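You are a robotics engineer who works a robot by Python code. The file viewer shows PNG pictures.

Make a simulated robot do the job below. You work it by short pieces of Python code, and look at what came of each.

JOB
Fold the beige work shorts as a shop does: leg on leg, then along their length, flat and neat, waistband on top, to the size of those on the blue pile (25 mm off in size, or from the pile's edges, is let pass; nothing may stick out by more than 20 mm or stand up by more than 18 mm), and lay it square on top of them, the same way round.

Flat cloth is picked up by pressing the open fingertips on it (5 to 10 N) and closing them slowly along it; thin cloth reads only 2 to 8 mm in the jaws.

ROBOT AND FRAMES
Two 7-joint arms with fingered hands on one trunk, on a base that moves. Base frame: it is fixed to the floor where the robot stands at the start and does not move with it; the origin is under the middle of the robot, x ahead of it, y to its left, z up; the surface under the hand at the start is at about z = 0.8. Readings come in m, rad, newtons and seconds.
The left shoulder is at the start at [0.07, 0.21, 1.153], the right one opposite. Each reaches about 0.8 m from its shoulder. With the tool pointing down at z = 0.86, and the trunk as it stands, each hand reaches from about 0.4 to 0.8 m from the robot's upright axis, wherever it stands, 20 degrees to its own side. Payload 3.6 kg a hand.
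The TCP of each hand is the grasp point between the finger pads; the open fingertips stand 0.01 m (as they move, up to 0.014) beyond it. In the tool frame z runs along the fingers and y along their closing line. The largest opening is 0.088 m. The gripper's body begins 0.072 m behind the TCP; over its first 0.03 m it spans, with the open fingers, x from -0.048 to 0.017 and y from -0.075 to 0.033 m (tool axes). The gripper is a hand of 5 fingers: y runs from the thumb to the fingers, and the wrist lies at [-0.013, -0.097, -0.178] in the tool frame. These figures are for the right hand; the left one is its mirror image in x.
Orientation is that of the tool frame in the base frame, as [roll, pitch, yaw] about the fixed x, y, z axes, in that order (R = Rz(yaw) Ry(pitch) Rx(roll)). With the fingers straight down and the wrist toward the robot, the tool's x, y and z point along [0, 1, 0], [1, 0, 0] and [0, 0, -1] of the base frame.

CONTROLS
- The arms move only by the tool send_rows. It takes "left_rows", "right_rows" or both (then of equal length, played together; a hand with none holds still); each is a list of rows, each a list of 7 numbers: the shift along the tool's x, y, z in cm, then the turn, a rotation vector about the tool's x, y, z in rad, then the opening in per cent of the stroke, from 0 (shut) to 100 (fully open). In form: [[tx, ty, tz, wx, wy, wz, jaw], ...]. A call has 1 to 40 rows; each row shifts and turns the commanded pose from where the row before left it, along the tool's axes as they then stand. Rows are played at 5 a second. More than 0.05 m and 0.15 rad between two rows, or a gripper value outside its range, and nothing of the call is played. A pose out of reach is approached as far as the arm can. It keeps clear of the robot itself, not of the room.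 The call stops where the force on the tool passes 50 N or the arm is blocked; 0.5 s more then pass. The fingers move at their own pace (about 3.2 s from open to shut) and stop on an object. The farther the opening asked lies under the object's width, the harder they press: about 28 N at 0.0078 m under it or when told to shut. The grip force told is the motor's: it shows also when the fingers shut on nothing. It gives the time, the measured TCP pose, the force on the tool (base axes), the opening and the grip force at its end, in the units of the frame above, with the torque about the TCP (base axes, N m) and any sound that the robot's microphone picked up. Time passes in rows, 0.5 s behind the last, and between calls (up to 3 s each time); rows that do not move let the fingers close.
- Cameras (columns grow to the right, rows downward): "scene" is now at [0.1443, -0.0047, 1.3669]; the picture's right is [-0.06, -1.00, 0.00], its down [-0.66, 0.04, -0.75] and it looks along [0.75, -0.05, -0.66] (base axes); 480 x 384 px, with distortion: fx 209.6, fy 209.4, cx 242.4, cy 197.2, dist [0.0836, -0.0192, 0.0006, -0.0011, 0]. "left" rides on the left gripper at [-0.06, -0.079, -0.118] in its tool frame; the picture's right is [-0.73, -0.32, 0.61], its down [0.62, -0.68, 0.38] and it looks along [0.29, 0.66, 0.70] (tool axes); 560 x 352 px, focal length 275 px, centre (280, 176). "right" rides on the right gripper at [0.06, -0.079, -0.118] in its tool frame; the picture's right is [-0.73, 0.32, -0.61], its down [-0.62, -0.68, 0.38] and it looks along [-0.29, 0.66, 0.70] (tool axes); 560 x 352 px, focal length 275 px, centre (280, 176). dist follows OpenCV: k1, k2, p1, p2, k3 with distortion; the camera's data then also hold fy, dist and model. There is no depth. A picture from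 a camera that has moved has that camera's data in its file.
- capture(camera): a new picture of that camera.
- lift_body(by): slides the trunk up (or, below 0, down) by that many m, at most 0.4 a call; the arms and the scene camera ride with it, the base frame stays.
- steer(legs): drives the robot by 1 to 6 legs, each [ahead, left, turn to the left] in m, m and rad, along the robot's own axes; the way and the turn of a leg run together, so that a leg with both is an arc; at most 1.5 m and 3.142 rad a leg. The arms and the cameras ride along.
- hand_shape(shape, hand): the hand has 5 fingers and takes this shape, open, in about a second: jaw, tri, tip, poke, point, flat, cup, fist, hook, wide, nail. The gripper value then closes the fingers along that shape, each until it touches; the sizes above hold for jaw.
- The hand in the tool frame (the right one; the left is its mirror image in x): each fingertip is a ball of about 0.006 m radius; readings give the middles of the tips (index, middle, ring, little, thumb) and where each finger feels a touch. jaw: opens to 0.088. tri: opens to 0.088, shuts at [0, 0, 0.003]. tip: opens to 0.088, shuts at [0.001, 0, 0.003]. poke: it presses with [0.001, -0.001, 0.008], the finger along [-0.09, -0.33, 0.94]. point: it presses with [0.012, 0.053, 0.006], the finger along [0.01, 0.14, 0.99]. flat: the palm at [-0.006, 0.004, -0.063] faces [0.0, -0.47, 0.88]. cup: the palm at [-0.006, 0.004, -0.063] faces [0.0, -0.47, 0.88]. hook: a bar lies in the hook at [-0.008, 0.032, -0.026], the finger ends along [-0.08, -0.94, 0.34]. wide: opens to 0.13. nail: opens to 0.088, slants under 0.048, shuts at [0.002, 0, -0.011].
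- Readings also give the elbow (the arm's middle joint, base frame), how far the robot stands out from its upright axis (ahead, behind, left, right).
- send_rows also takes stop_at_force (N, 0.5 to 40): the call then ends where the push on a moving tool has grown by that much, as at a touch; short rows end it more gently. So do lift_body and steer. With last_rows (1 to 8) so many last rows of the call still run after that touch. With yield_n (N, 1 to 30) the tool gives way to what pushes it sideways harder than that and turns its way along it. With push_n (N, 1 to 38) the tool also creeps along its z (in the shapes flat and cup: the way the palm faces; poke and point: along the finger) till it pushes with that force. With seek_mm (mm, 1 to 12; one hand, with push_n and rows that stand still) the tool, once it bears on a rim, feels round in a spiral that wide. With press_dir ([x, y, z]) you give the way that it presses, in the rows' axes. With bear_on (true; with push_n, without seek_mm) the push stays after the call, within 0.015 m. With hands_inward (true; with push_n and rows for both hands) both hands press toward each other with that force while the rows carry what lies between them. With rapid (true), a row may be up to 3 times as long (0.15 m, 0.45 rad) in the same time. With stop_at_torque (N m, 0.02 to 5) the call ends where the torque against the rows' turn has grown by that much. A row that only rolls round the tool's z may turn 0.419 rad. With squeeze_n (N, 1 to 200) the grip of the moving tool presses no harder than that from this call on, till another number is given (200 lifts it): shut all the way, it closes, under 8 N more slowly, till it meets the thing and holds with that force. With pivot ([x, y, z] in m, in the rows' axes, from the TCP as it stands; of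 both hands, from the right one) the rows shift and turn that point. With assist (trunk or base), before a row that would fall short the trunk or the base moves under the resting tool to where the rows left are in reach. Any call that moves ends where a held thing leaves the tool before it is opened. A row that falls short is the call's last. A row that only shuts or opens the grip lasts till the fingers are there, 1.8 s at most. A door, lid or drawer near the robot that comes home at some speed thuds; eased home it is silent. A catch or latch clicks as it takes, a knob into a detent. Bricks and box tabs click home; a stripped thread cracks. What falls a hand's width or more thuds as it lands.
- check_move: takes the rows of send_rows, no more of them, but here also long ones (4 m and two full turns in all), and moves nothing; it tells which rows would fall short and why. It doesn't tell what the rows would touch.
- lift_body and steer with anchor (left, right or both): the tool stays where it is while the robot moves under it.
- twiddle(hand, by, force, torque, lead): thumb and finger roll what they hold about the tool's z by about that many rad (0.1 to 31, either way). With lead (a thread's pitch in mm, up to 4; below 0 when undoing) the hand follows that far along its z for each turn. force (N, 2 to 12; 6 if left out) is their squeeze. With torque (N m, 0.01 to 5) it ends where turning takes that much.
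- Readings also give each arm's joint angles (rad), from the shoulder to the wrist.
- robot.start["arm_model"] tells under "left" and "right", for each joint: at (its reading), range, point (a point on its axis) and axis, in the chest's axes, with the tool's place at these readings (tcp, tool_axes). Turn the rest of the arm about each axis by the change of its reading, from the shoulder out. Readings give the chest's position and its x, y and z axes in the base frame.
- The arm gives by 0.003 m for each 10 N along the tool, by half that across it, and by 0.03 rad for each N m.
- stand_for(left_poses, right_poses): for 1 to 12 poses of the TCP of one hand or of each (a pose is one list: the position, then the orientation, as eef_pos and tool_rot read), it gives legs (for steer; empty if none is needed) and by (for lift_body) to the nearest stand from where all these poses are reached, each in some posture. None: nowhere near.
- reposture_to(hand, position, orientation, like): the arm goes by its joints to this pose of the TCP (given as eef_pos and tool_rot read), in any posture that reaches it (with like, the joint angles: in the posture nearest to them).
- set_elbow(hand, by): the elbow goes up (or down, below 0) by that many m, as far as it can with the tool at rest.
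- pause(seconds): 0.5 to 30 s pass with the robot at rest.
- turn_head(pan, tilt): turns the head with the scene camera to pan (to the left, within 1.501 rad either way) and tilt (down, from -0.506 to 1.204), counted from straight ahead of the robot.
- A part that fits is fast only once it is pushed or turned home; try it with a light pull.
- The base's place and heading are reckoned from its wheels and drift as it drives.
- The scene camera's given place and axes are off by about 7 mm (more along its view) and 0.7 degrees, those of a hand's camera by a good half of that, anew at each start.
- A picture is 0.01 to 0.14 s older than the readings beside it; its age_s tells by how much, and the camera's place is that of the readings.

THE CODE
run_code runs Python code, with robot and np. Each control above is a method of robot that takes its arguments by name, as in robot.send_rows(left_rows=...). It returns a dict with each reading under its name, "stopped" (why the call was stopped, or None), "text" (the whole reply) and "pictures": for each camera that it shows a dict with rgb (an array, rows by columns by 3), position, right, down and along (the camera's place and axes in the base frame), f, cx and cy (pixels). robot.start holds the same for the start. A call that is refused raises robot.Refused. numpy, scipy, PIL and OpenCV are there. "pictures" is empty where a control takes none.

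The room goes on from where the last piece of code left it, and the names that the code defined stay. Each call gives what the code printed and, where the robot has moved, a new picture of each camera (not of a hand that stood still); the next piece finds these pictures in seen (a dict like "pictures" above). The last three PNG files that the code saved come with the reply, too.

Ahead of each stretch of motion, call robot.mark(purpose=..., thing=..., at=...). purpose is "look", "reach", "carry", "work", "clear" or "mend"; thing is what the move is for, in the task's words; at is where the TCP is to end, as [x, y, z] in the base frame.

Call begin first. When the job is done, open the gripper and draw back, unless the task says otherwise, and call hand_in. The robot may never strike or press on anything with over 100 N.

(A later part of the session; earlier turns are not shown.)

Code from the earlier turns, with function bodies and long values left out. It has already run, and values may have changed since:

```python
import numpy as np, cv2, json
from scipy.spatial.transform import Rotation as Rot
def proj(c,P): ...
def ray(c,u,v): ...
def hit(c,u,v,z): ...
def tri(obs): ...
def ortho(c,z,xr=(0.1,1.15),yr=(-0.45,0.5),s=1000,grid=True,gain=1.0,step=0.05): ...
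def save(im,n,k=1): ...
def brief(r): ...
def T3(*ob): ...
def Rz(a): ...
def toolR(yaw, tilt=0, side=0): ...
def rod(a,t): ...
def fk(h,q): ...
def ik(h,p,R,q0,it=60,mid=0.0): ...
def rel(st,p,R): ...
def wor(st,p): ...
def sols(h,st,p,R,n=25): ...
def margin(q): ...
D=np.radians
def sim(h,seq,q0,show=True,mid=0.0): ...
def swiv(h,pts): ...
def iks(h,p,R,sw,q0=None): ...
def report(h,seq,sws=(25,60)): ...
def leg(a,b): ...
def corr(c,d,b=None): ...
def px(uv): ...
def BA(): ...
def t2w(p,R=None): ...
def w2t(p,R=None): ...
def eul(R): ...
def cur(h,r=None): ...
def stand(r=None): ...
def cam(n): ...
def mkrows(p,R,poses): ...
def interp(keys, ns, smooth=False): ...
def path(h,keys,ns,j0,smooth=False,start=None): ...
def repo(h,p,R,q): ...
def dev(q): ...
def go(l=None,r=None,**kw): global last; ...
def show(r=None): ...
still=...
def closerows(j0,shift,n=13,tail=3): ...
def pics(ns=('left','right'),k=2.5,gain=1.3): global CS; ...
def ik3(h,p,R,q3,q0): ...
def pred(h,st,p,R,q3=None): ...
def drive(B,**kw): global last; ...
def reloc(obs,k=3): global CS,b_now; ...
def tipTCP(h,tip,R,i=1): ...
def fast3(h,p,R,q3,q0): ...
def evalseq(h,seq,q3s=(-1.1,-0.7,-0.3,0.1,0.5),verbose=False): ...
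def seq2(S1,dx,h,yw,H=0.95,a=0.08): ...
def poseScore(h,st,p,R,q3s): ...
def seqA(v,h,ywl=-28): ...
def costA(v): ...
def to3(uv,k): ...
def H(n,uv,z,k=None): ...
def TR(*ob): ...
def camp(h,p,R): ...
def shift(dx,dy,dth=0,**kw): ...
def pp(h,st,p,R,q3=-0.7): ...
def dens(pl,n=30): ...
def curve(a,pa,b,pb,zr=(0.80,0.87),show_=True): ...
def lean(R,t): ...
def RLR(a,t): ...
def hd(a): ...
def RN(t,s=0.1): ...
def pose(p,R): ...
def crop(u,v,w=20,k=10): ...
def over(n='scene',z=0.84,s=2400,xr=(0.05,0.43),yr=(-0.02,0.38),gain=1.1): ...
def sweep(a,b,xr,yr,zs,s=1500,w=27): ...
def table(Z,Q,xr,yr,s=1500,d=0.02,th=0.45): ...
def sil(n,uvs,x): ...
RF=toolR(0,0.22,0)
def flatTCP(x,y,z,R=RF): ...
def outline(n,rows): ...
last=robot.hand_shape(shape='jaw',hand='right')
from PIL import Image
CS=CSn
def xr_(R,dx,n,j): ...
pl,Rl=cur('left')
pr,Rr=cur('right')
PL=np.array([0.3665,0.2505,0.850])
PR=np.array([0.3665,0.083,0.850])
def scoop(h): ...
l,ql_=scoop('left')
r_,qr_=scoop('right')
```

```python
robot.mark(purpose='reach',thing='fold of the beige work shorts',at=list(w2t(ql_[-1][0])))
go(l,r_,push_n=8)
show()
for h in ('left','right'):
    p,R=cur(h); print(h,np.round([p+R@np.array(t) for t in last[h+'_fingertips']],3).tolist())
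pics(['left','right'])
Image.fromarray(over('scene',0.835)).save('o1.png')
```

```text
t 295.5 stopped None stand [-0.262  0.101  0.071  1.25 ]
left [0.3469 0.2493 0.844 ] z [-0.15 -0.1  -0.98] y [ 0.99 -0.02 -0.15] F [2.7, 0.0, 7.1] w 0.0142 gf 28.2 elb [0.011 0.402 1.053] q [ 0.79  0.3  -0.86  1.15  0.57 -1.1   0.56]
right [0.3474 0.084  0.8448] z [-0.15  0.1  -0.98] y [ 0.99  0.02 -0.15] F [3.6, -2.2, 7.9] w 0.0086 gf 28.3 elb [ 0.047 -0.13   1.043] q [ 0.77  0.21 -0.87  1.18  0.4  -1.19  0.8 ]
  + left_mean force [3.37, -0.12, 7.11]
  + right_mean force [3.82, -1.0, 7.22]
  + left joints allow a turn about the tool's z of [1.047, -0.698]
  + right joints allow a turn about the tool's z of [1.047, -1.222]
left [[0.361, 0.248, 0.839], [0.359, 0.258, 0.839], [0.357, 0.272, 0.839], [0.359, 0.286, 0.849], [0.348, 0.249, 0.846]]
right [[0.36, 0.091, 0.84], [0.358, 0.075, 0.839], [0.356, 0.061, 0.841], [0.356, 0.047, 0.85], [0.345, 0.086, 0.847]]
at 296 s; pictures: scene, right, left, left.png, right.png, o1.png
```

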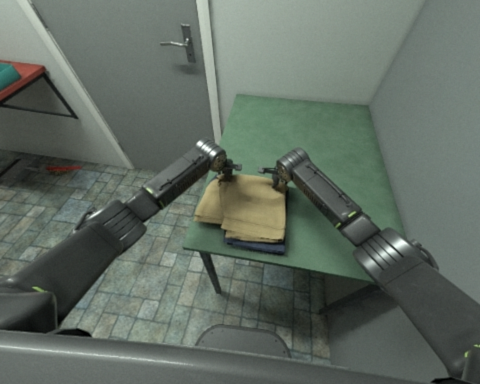

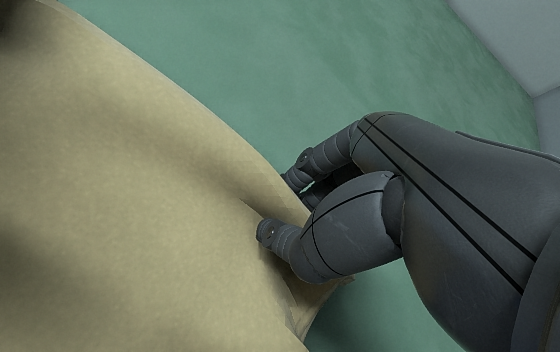

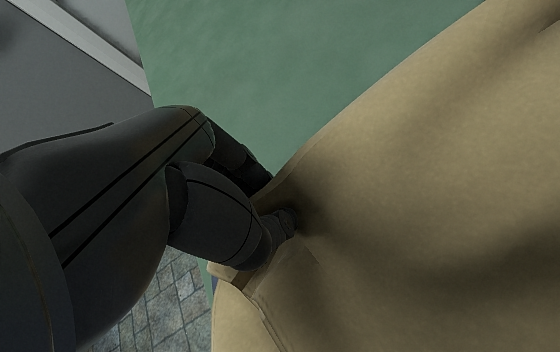

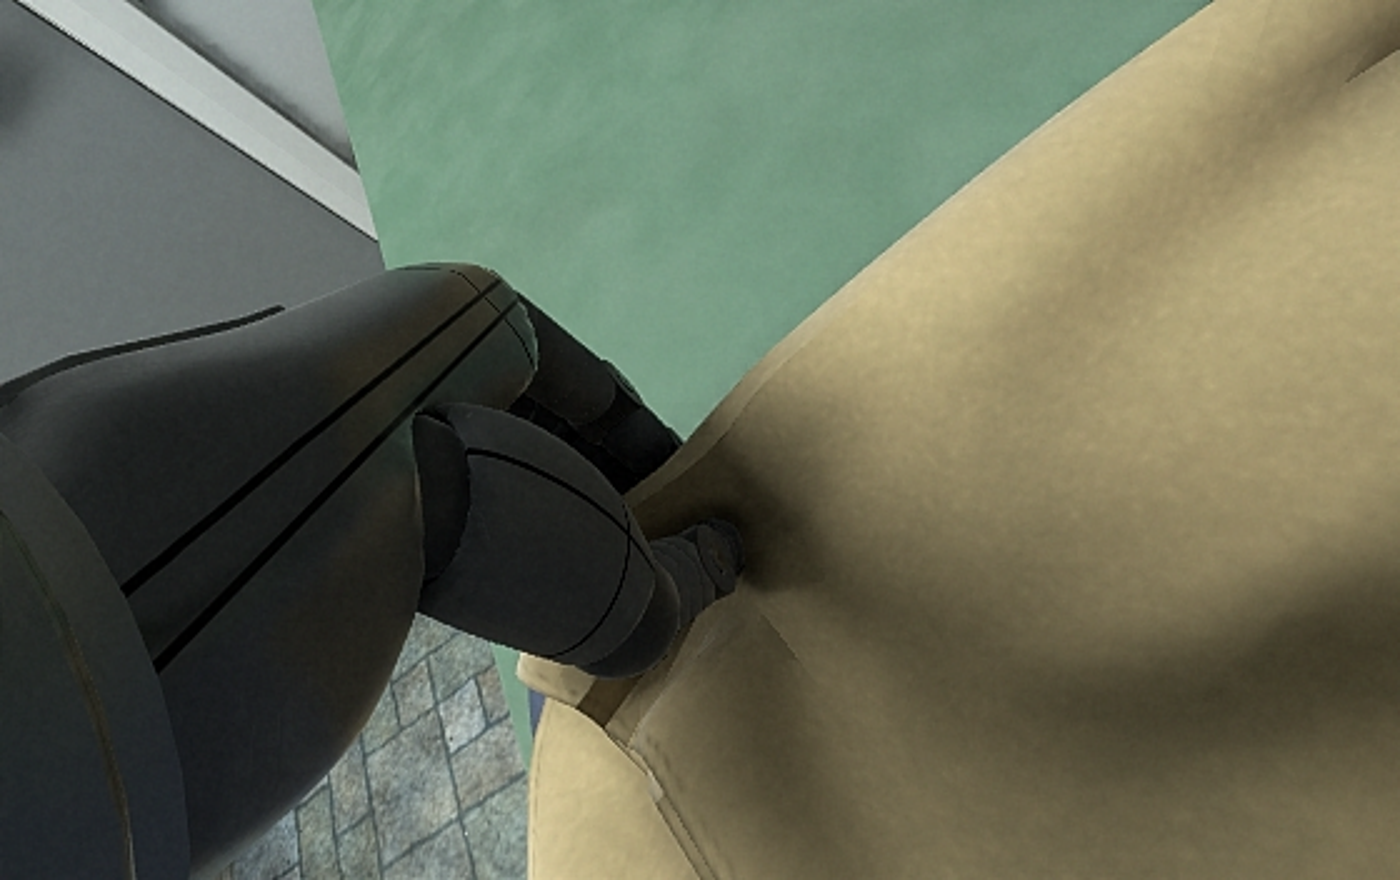

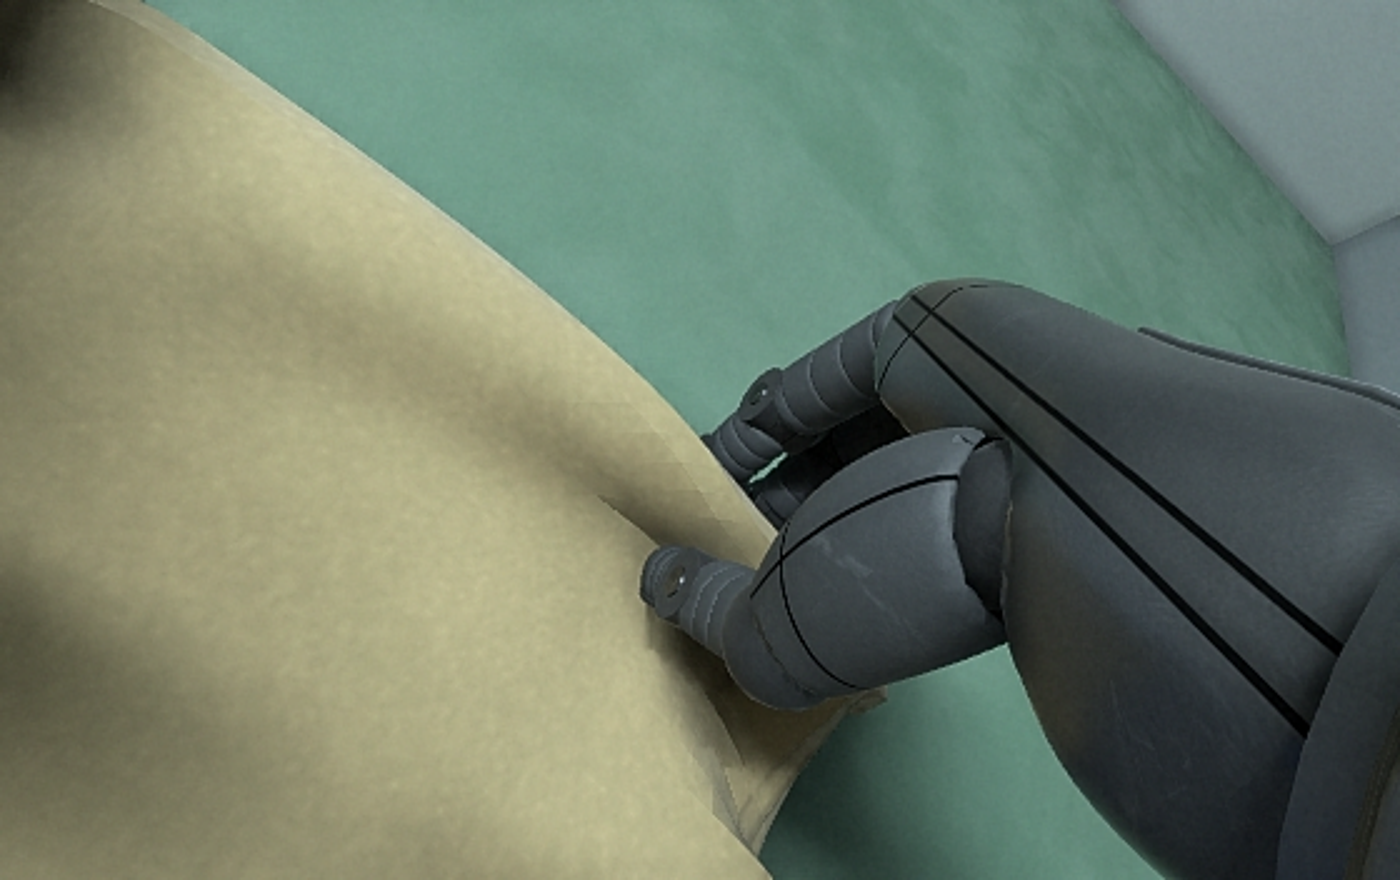

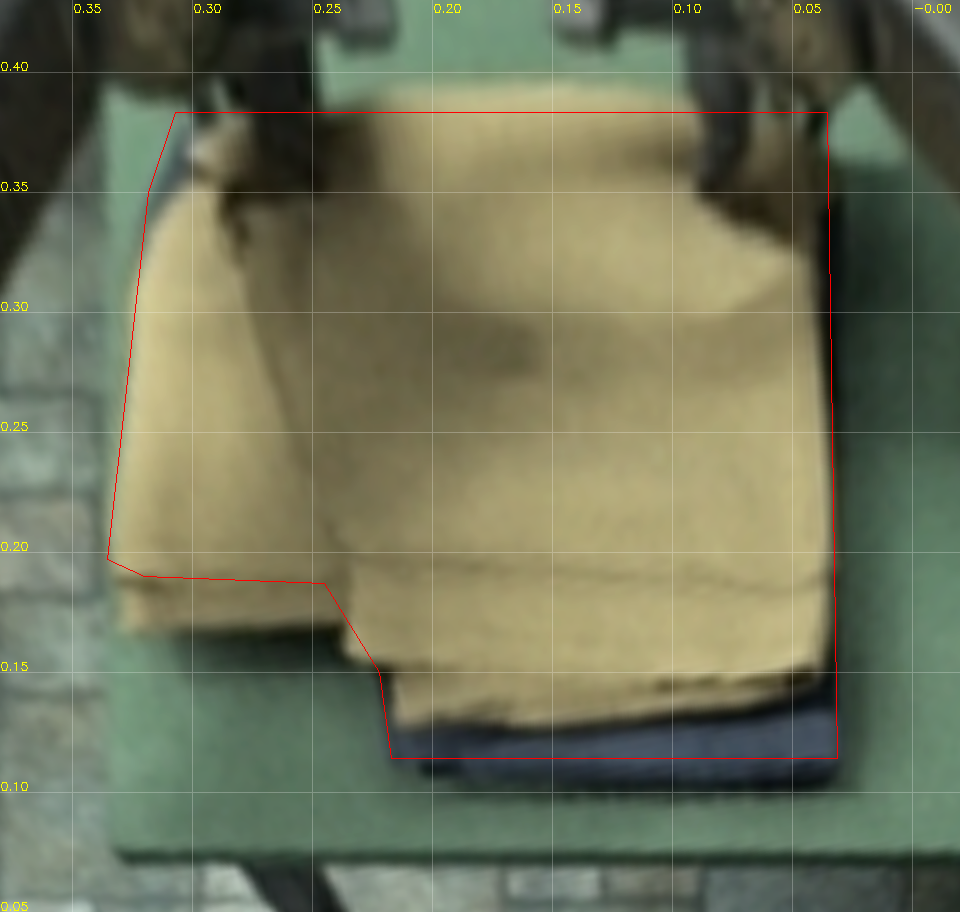

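```python
pl,Rl=cur('left'); pr,Rr=cur('right')
d1=np.array([0.001,0,0.012]); d2=np.array([0.024,0,0.014])
robot.mark(purpose='carry',thing='beige work shorts',at=list(w2t(pl+d2)))
go(path('left',[(pl+d1,Rl,0),(pl+d2,Rl,0)],[2,6],0),path('right',[(pr+d1,Rr,0),(pr+d2,Rr,0)],[2,6],0))
show()
pics(['left','right'])
Image.fromarray(over('scene',0.835)).save('o1.png')
```

```text
t 298.2 stopped None stand [-0.261  0.102  0.071  1.251]
left [0.3695 0.2501 0.8538] z [-0.16 -0.1  -0.98] y [ 0.99 -0.02 -0.16] F [-1.1, -0.7, 0.7] w 0.0133 gf 28.0 elb [0.027 0.388 1.068] q [ 0.86  0.25 -0.85  1.02  0.6  -1.09  0.5 ]
right [0.3696 0.0844 0.8538] z [-0.16  0.1  -0.98] y [ 0.99  0.02 -0.16] F [-1.1, 0.0, -0.7] w 0.0054 gf 27.6 elb [ 0.065 -0.121  1.064] q [ 0.86  0.19 -0.92  1.07  0.48 -1.15  0.78]
  + left joints allow a turn about the tool's z of [0.873, -1.047]
  + right joints allow a turn about the tool's z of [0.873, -1.047]
at 298 s; pictures: scene, right, left, left.png, right.png, o1.png
```

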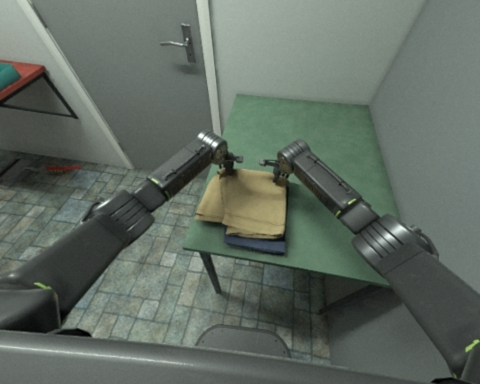

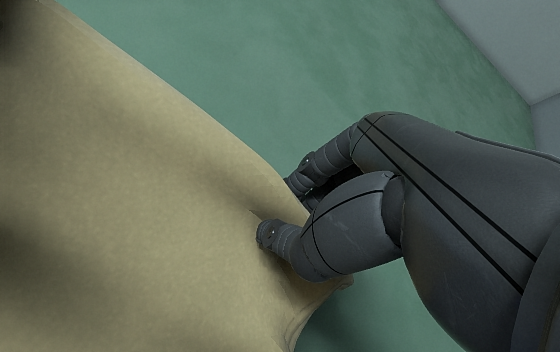

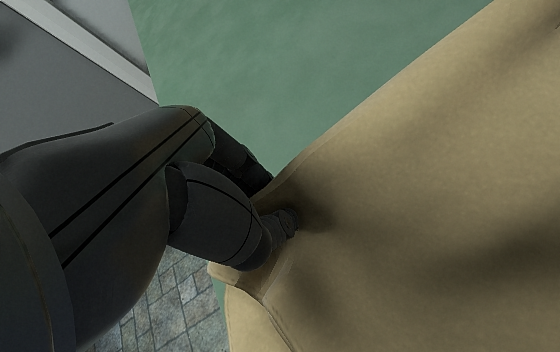

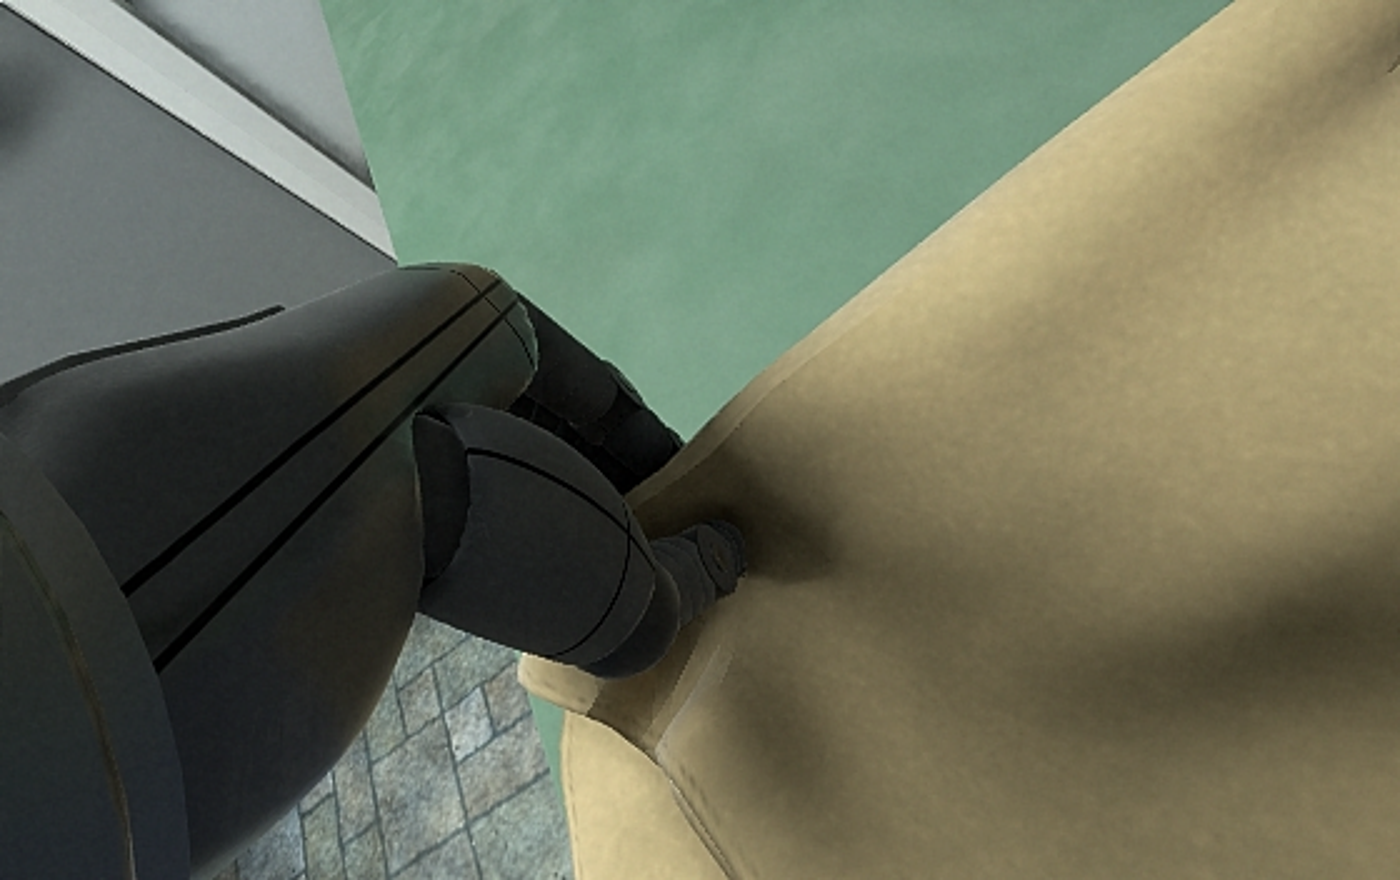

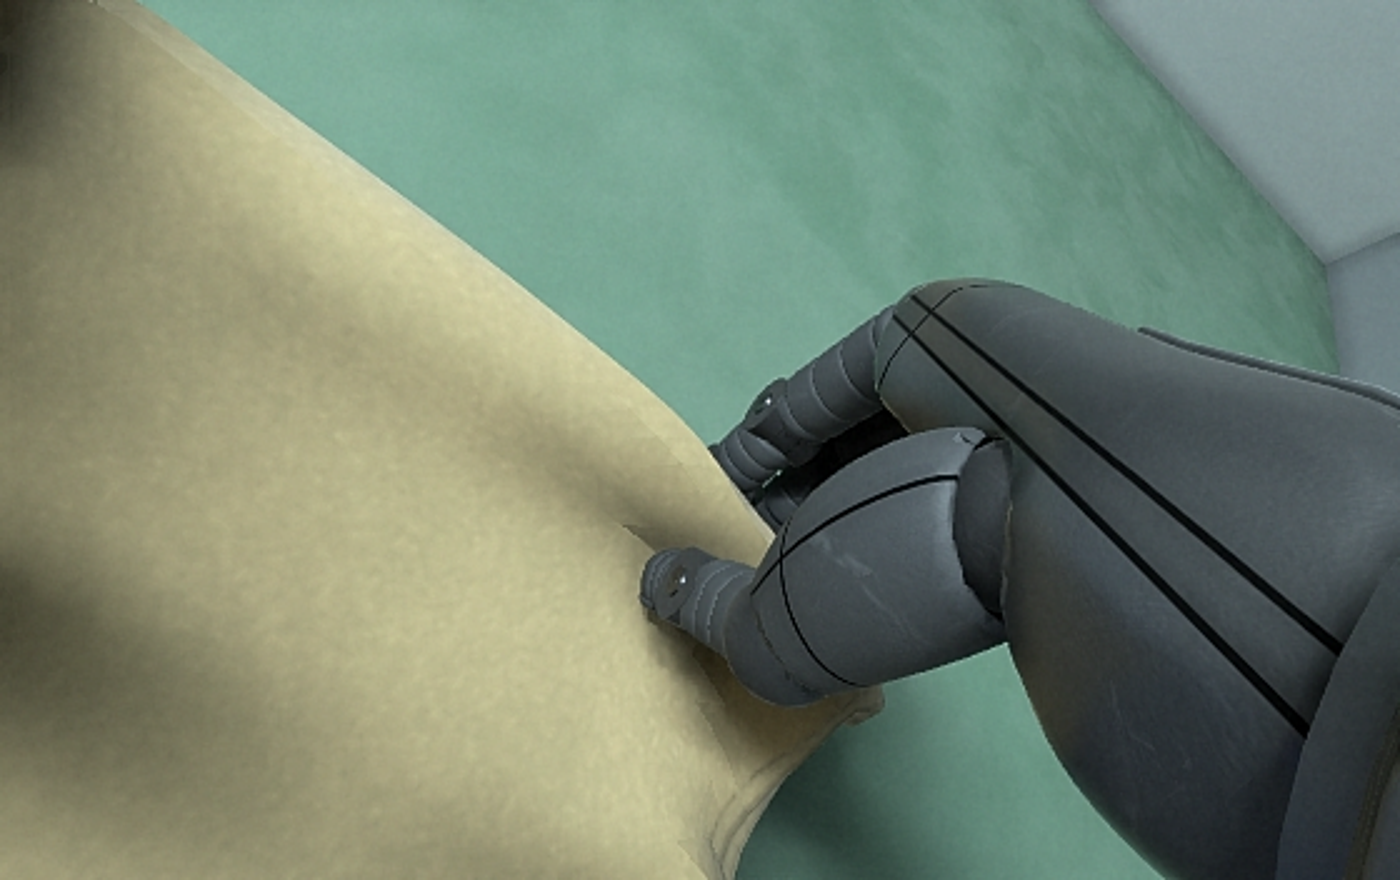

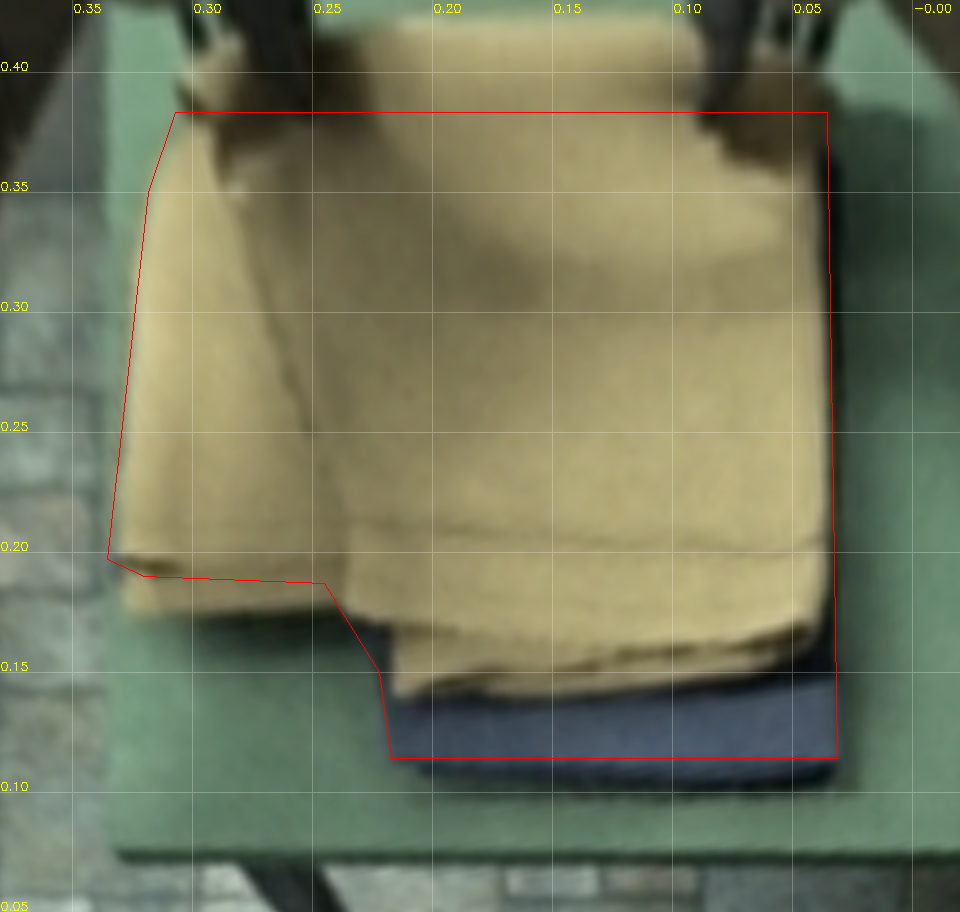

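```python
pl,Rl=cur('left'); pr,Rr=cur('right')
d2=np.array([0.011,0,0.0])
go(path('left',[(pl+d2,Rl,0)],[4],0),path('right',[(pr+d2*0.9,Rr,0)],[4],0))
show()
pics([])
Image.fromarray(over('scene',0.835,xr=(0.05,0.46))).save('o1.png')
c=CS['scene']['rgb'][160:265,180:305]
Image.fromarray(c).resize((125*9,105*9),Image.BICUBIC).save('crop.png')
```

```text
t 299.6 stopped None stand [-0.26   0.102  0.071  1.251]
left [0.3808 0.2498 0.8538] z [-0.16 -0.1  -0.98] y [ 0.99 -0.02 -0.16] F [-1.0, 0.4, 0.0] w 0.0124 gf 28.0 elb [0.036 0.378 1.075] q [ 0.89  0.22 -0.84  0.94  0.61 -1.06  0.47]
right [0.3797 0.0843 0.8539] z [-0.16  0.1  -0.98] y [ 0.99  0.02 -0.16] F [-1.1, -0.2, -1.2] w 0.0056 gf 27.5 elb [ 0.069 -0.114  1.07 ] q [ 0.88  0.16 -0.91  1.    0.49 -1.12  0.76]
  + left joints allow a turn about the tool's z of [0.698, -0.873]
  + right joints allow a turn about the tool's z of [0.873, -1.047]
at 300 s; pictures: scene, right, left, o1.png, crop.png
```

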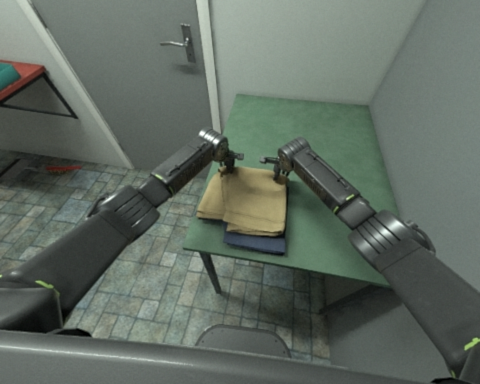

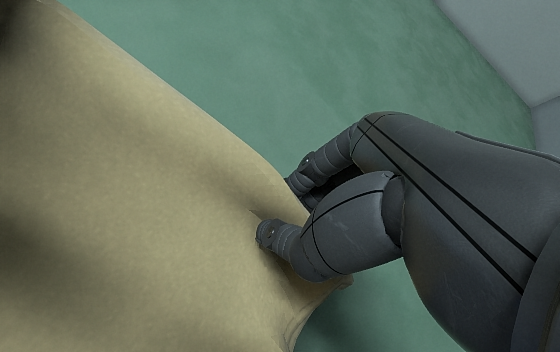

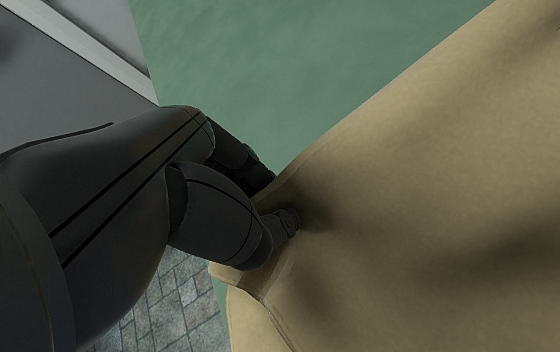

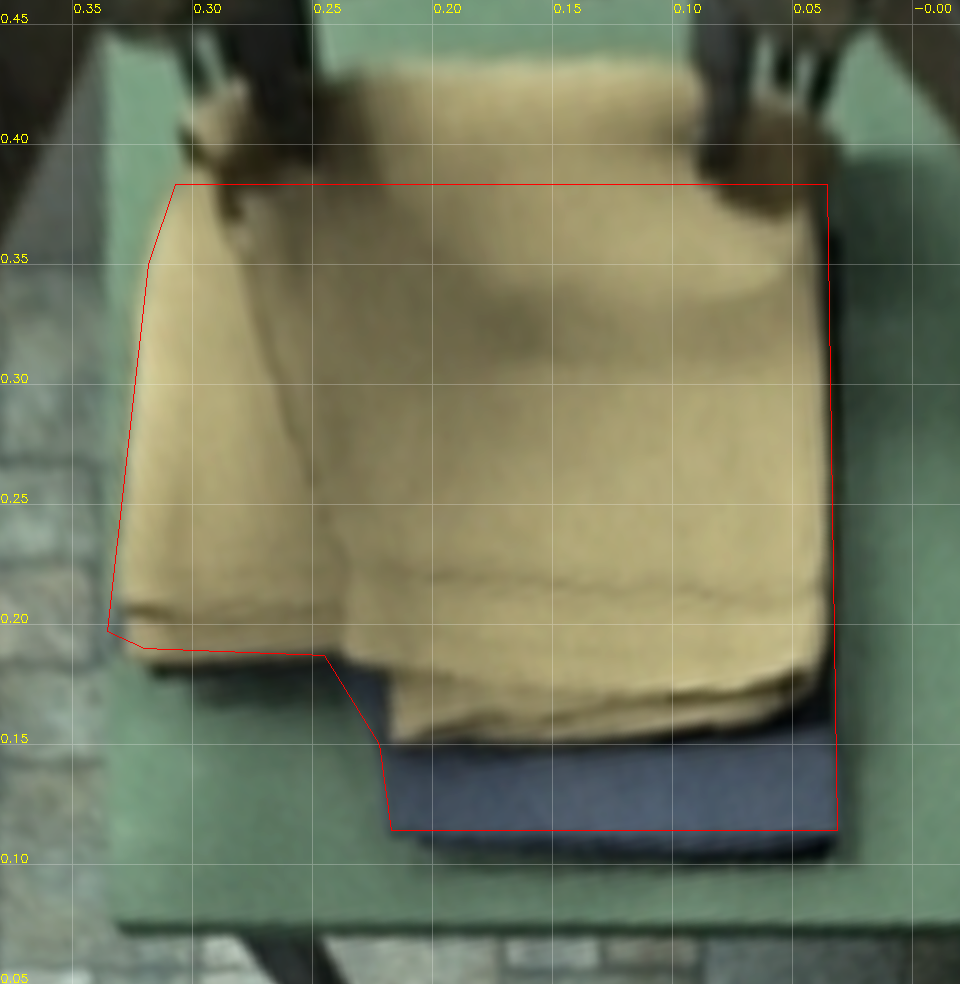

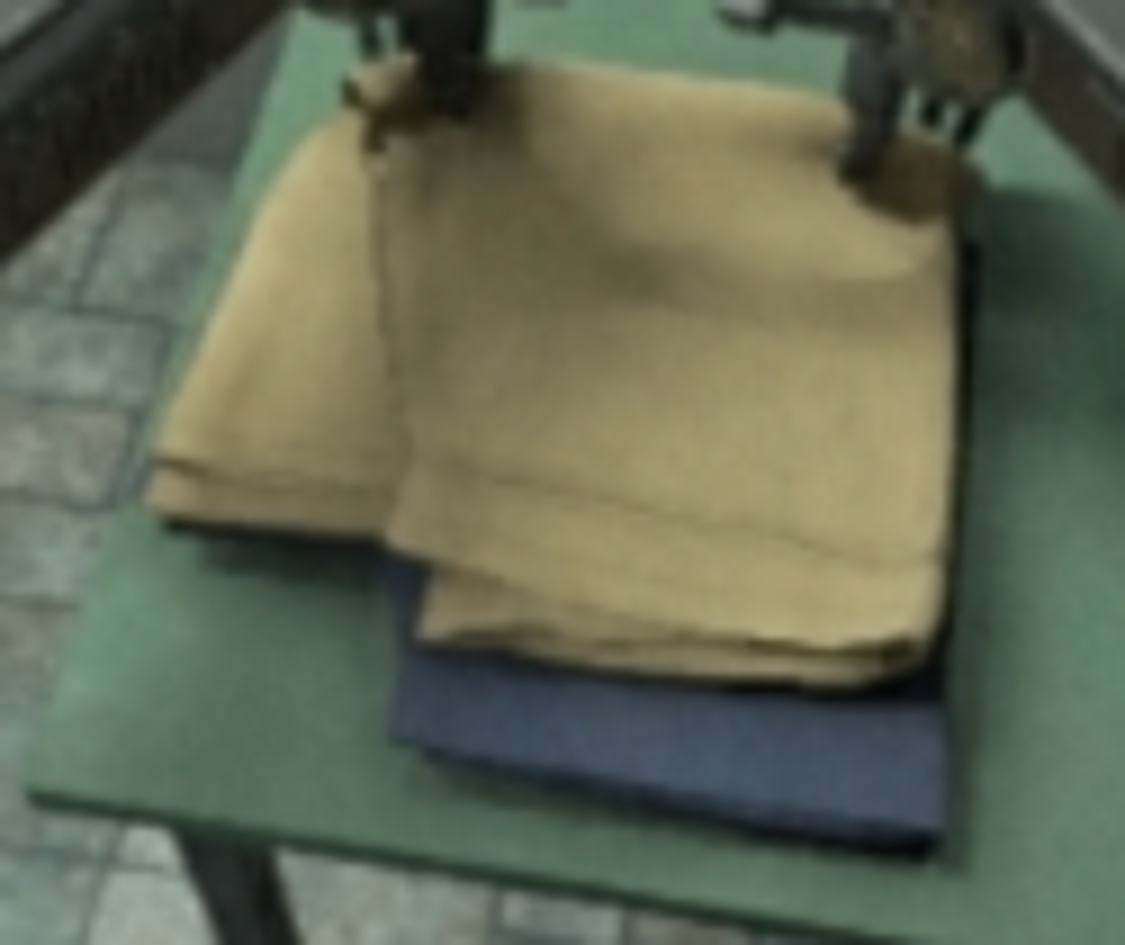

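```python
pl,Rl=cur('left'); pr,Rr=cur('right')
def rel(h,p,R,y):
    R2=RN(-0.02)[0 if h=='left' else 1]
    return path(h,[(p+[0.003,0,-0.003],R,0),(p+[0.019,0,-0.005],R,47),(p+[0.019,0,-0.005],R,47),(p+[0.019,0,0.035],R,47),(np.array([0.33,y,0.925]),R2,47)],[2,8,1,4,5],0)
l=rel('left',pl,Rl,0.24); r_=rel('right',pr,Rr,0.075)
print(robot.check_move(left_rows=l,right_rows=r_)['text'][:200])
robot.mark(purpose='clear',thing='beige work shorts',at=list(w2t(np.array([0.33,0.24,0.925]))))
go(l,r_)
show()
pics(['left','right'])
Image.fromarray(over('scene',0.84,xr=(0.05,0.46))).save('o1.png')
```

```text
every row is in reach
left fingertips at the last pose, as now bent (base frame): [[0.335, 0.224, 0.922], [0.334, 0.235, 0.922], [0.33, 0.249, 0.921], [0.332, 0.263, 0.931], [0.321, 0.224, 0.927]]
rig
t 304.2 stopped None stand [-0.261  0.102  0.071  1.25 ]
left [0.329  0.2398 0.9248] z [-0.02 -0.1  -0.99] y [ 1.    0.   -0.02] F [0.3, 0.8, 0.2] w 0.0394 gf 0.1 elb [-0.003  0.436  1.056] q [ 0.77  0.42 -0.84  1.55  0.49 -1.26  0.74]
right [0.3295 0.0753 0.9255] z [-0.02  0.1  -1.  ] y [ 1.   -0.   -0.02] F [0.6, -0.8, -1.3] w 0.0412 gf 0.1 elb [ 0.053 -0.183  1.065] q [ 0.83  0.39 -0.99  1.58  0.41 -1.35  1.02]
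  + left joints allow a turn about the tool's z of [1.571, -1.571]
  + right joints allow a turn about the tool's z of [1.396, -1.92]
at 304 s; pictures: scene, right, left, left.png, right.png, o1.png
```

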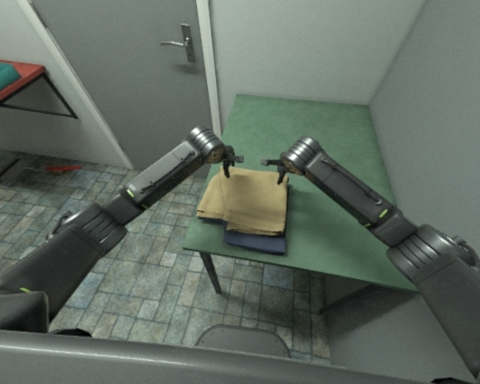

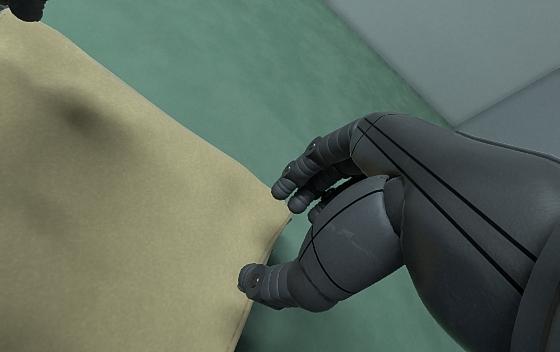

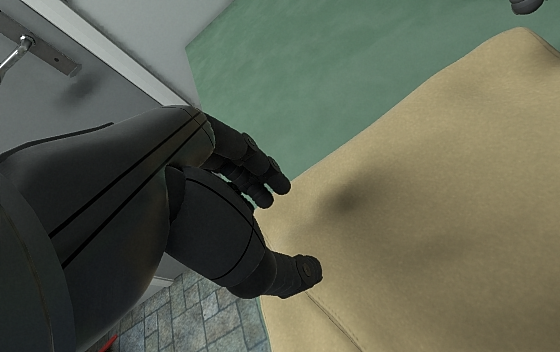

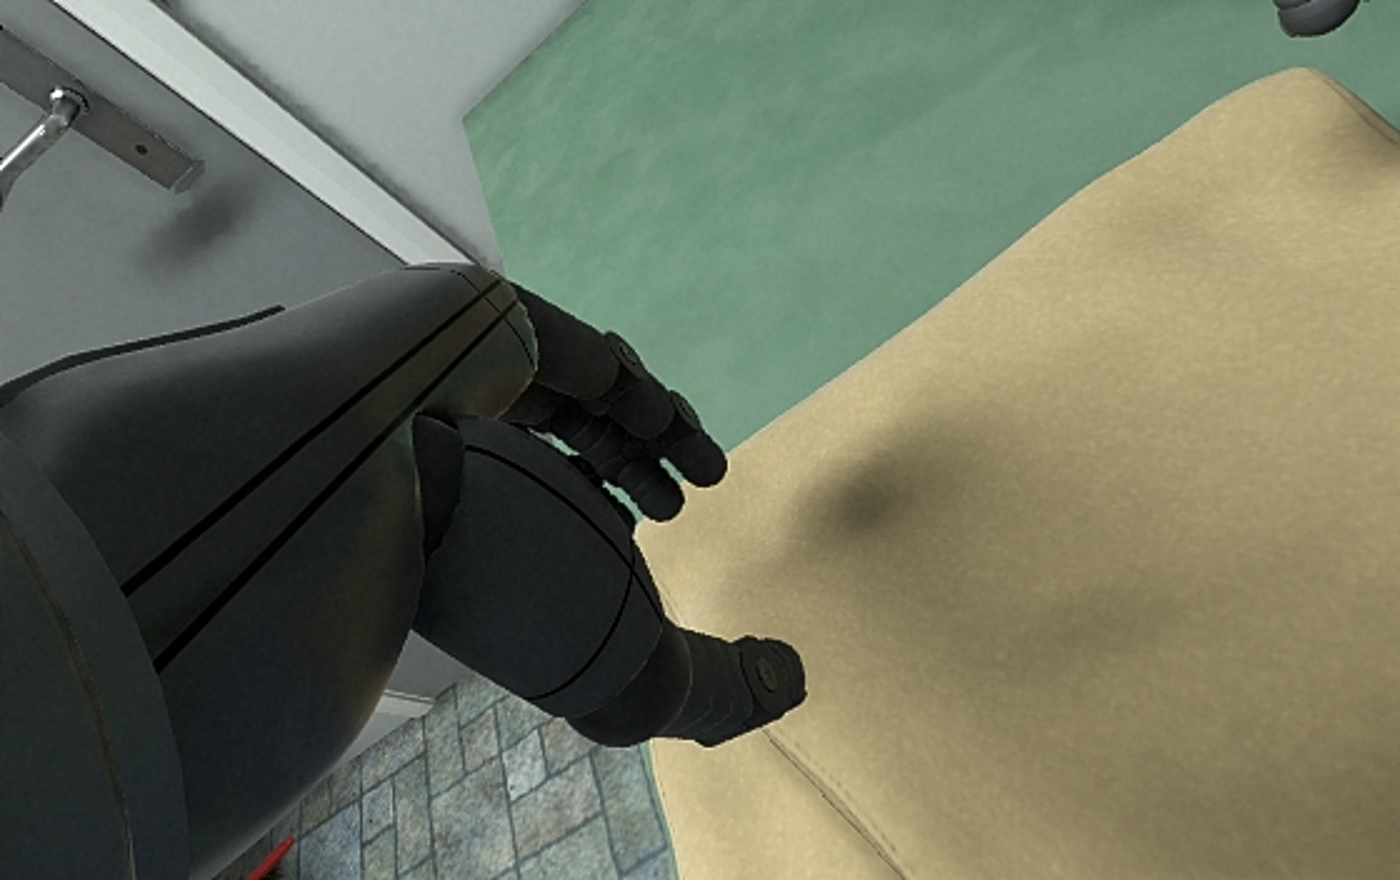

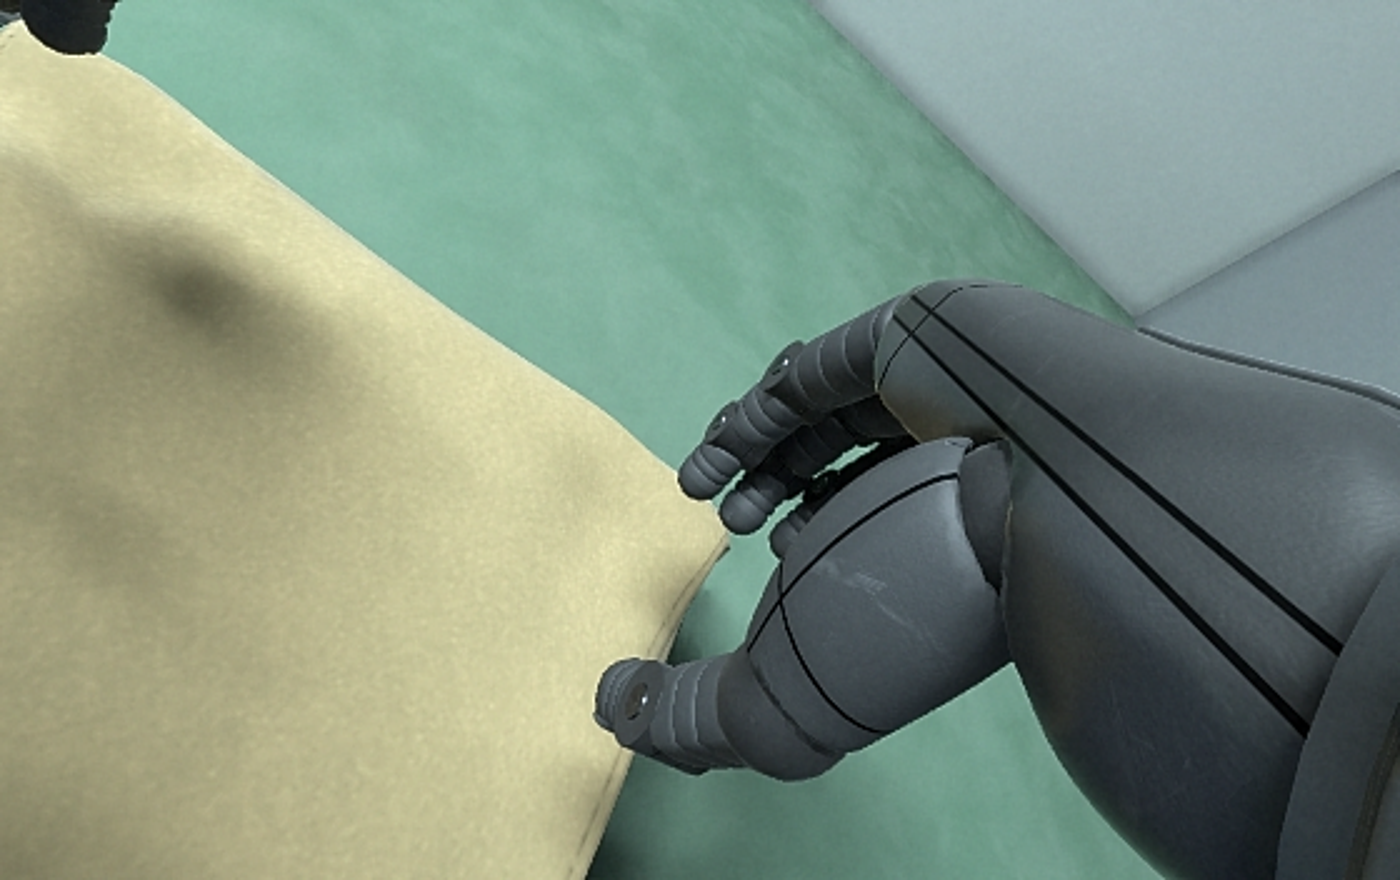

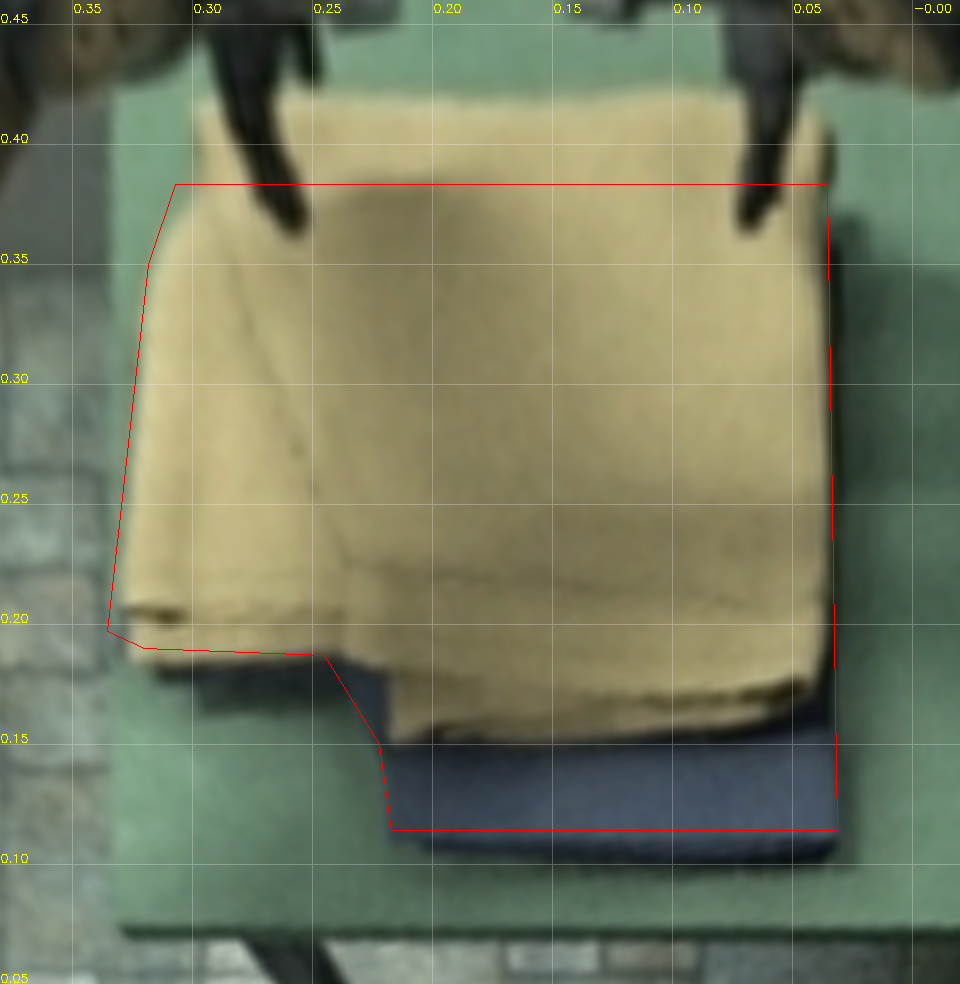

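```python
RLs,RRs=toolR(D(-14),0,-0.1),toolR(D(14),0,0.1)
for bx,tz in ((-0.261,1.25),(-0.261,1.32),(-0.31,1.28),(-0.35,1.25),(-0.35,1.28)):
    st=[bx,0.102+(bx+0.261)*0.071,0.071,tz]
    print('stand',st)
    for h,p,R,q3 in (('left',[0.17,0.2,0.87],RLs,-0.85),('left',[0.125,0.2,0.85],RLs,-0.85),('right',[0.17,0.066,0.87],RRs,-0.9),('right',[0.125,0.066,0.85],RRs,-0.9),('left',flatTCP(0.377,0.258,0.855),RF,-0.85),('right',flatTCP(0.377,0.08,0.855),RF,-0.9)):
        try: print(h,np.round(p,3),[np.round(x,2) for x in pred(h,st,np.array(p),R,q3)])
        except Exception as e: print(e)
```

```text
stand [-0.261, 0.102, 0.071, 1.25]
rel() missing 1 required positional argument: 'y'
rel() missing 1 required positional argument: 'y'
rel() missing 1 required positional argument: 'y'
rel() missing 1 required positional argument: 'y'
rel() missing 1 required positional argument: 'y'
rel() missing 1 required positional argument: 'y'
stand [-0.261, 0.102, 0.071, 1.32]
rel() missing 1 required positional argument: 'y'
rel() missing 1 required positional argument: 'y'
rel() missing 1 required positional argument: 'y'
rel() missing 1 required positional argument: 'y'
rel() missing 1 required positional argument: 'y'
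rel() missing 1 required positional argument: 'y'
stand [-0.31, 0.098521, 0.071, 1.28]
rel() missing 1 required positional argument: 'y'
rel() missing 1 required positional argument: 'y'
rel() missing 1 required positional argument: 'y'
rel() missing 1 required positional argument: 'y'
rel() missing 1 required positional argument: 'y'
rel() missing 1 required positional argument: 'y'
stand [-0.35, 0.095681, 0.071, 1.25]
rel() missing 1 required positional argument: 'y'
rel() missing 1 required positional argument: 'y'
rel() missing 1 required positional argument: 'y'
rel() missing 1 required positional argument: 'y'
rel() missing 1 required positional argument: 'y'
rel() missing 1 required positional argument: 'y'
stand [-0.35, 0.095681, 0.071, 1.28]
rel() missing 1 required positional argument: 'y'
rel() missing 1 required positional argument: 'y'
rel() missing 1 required positional argument: 'y'
rel() missing 1 required positional argument: 'y'
rel() missing 1 required positional argument: 'y'
rel() missing 1 required positional argument: 'y'
at 304 s; pictures: none, as the robot has not moved
```

```python
import linecache
found=[]
for k,v in linecache.cache.items():
    if len(v)>=3 and isinstance(v[2],list):
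        txt=''.join(v[2])
        if 'def rel(' in txt:
            i=txt.index('def rel('); found.append((k,txt[i:i+420]))
for f in found: print(f[0]); print(f[1]); print('--')
```

```text
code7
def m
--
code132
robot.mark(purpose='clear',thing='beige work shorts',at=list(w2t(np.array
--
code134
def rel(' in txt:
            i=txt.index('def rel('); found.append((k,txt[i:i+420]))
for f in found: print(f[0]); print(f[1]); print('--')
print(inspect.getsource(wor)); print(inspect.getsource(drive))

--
at 304 s; pictures: none, as the robot has not moved
```

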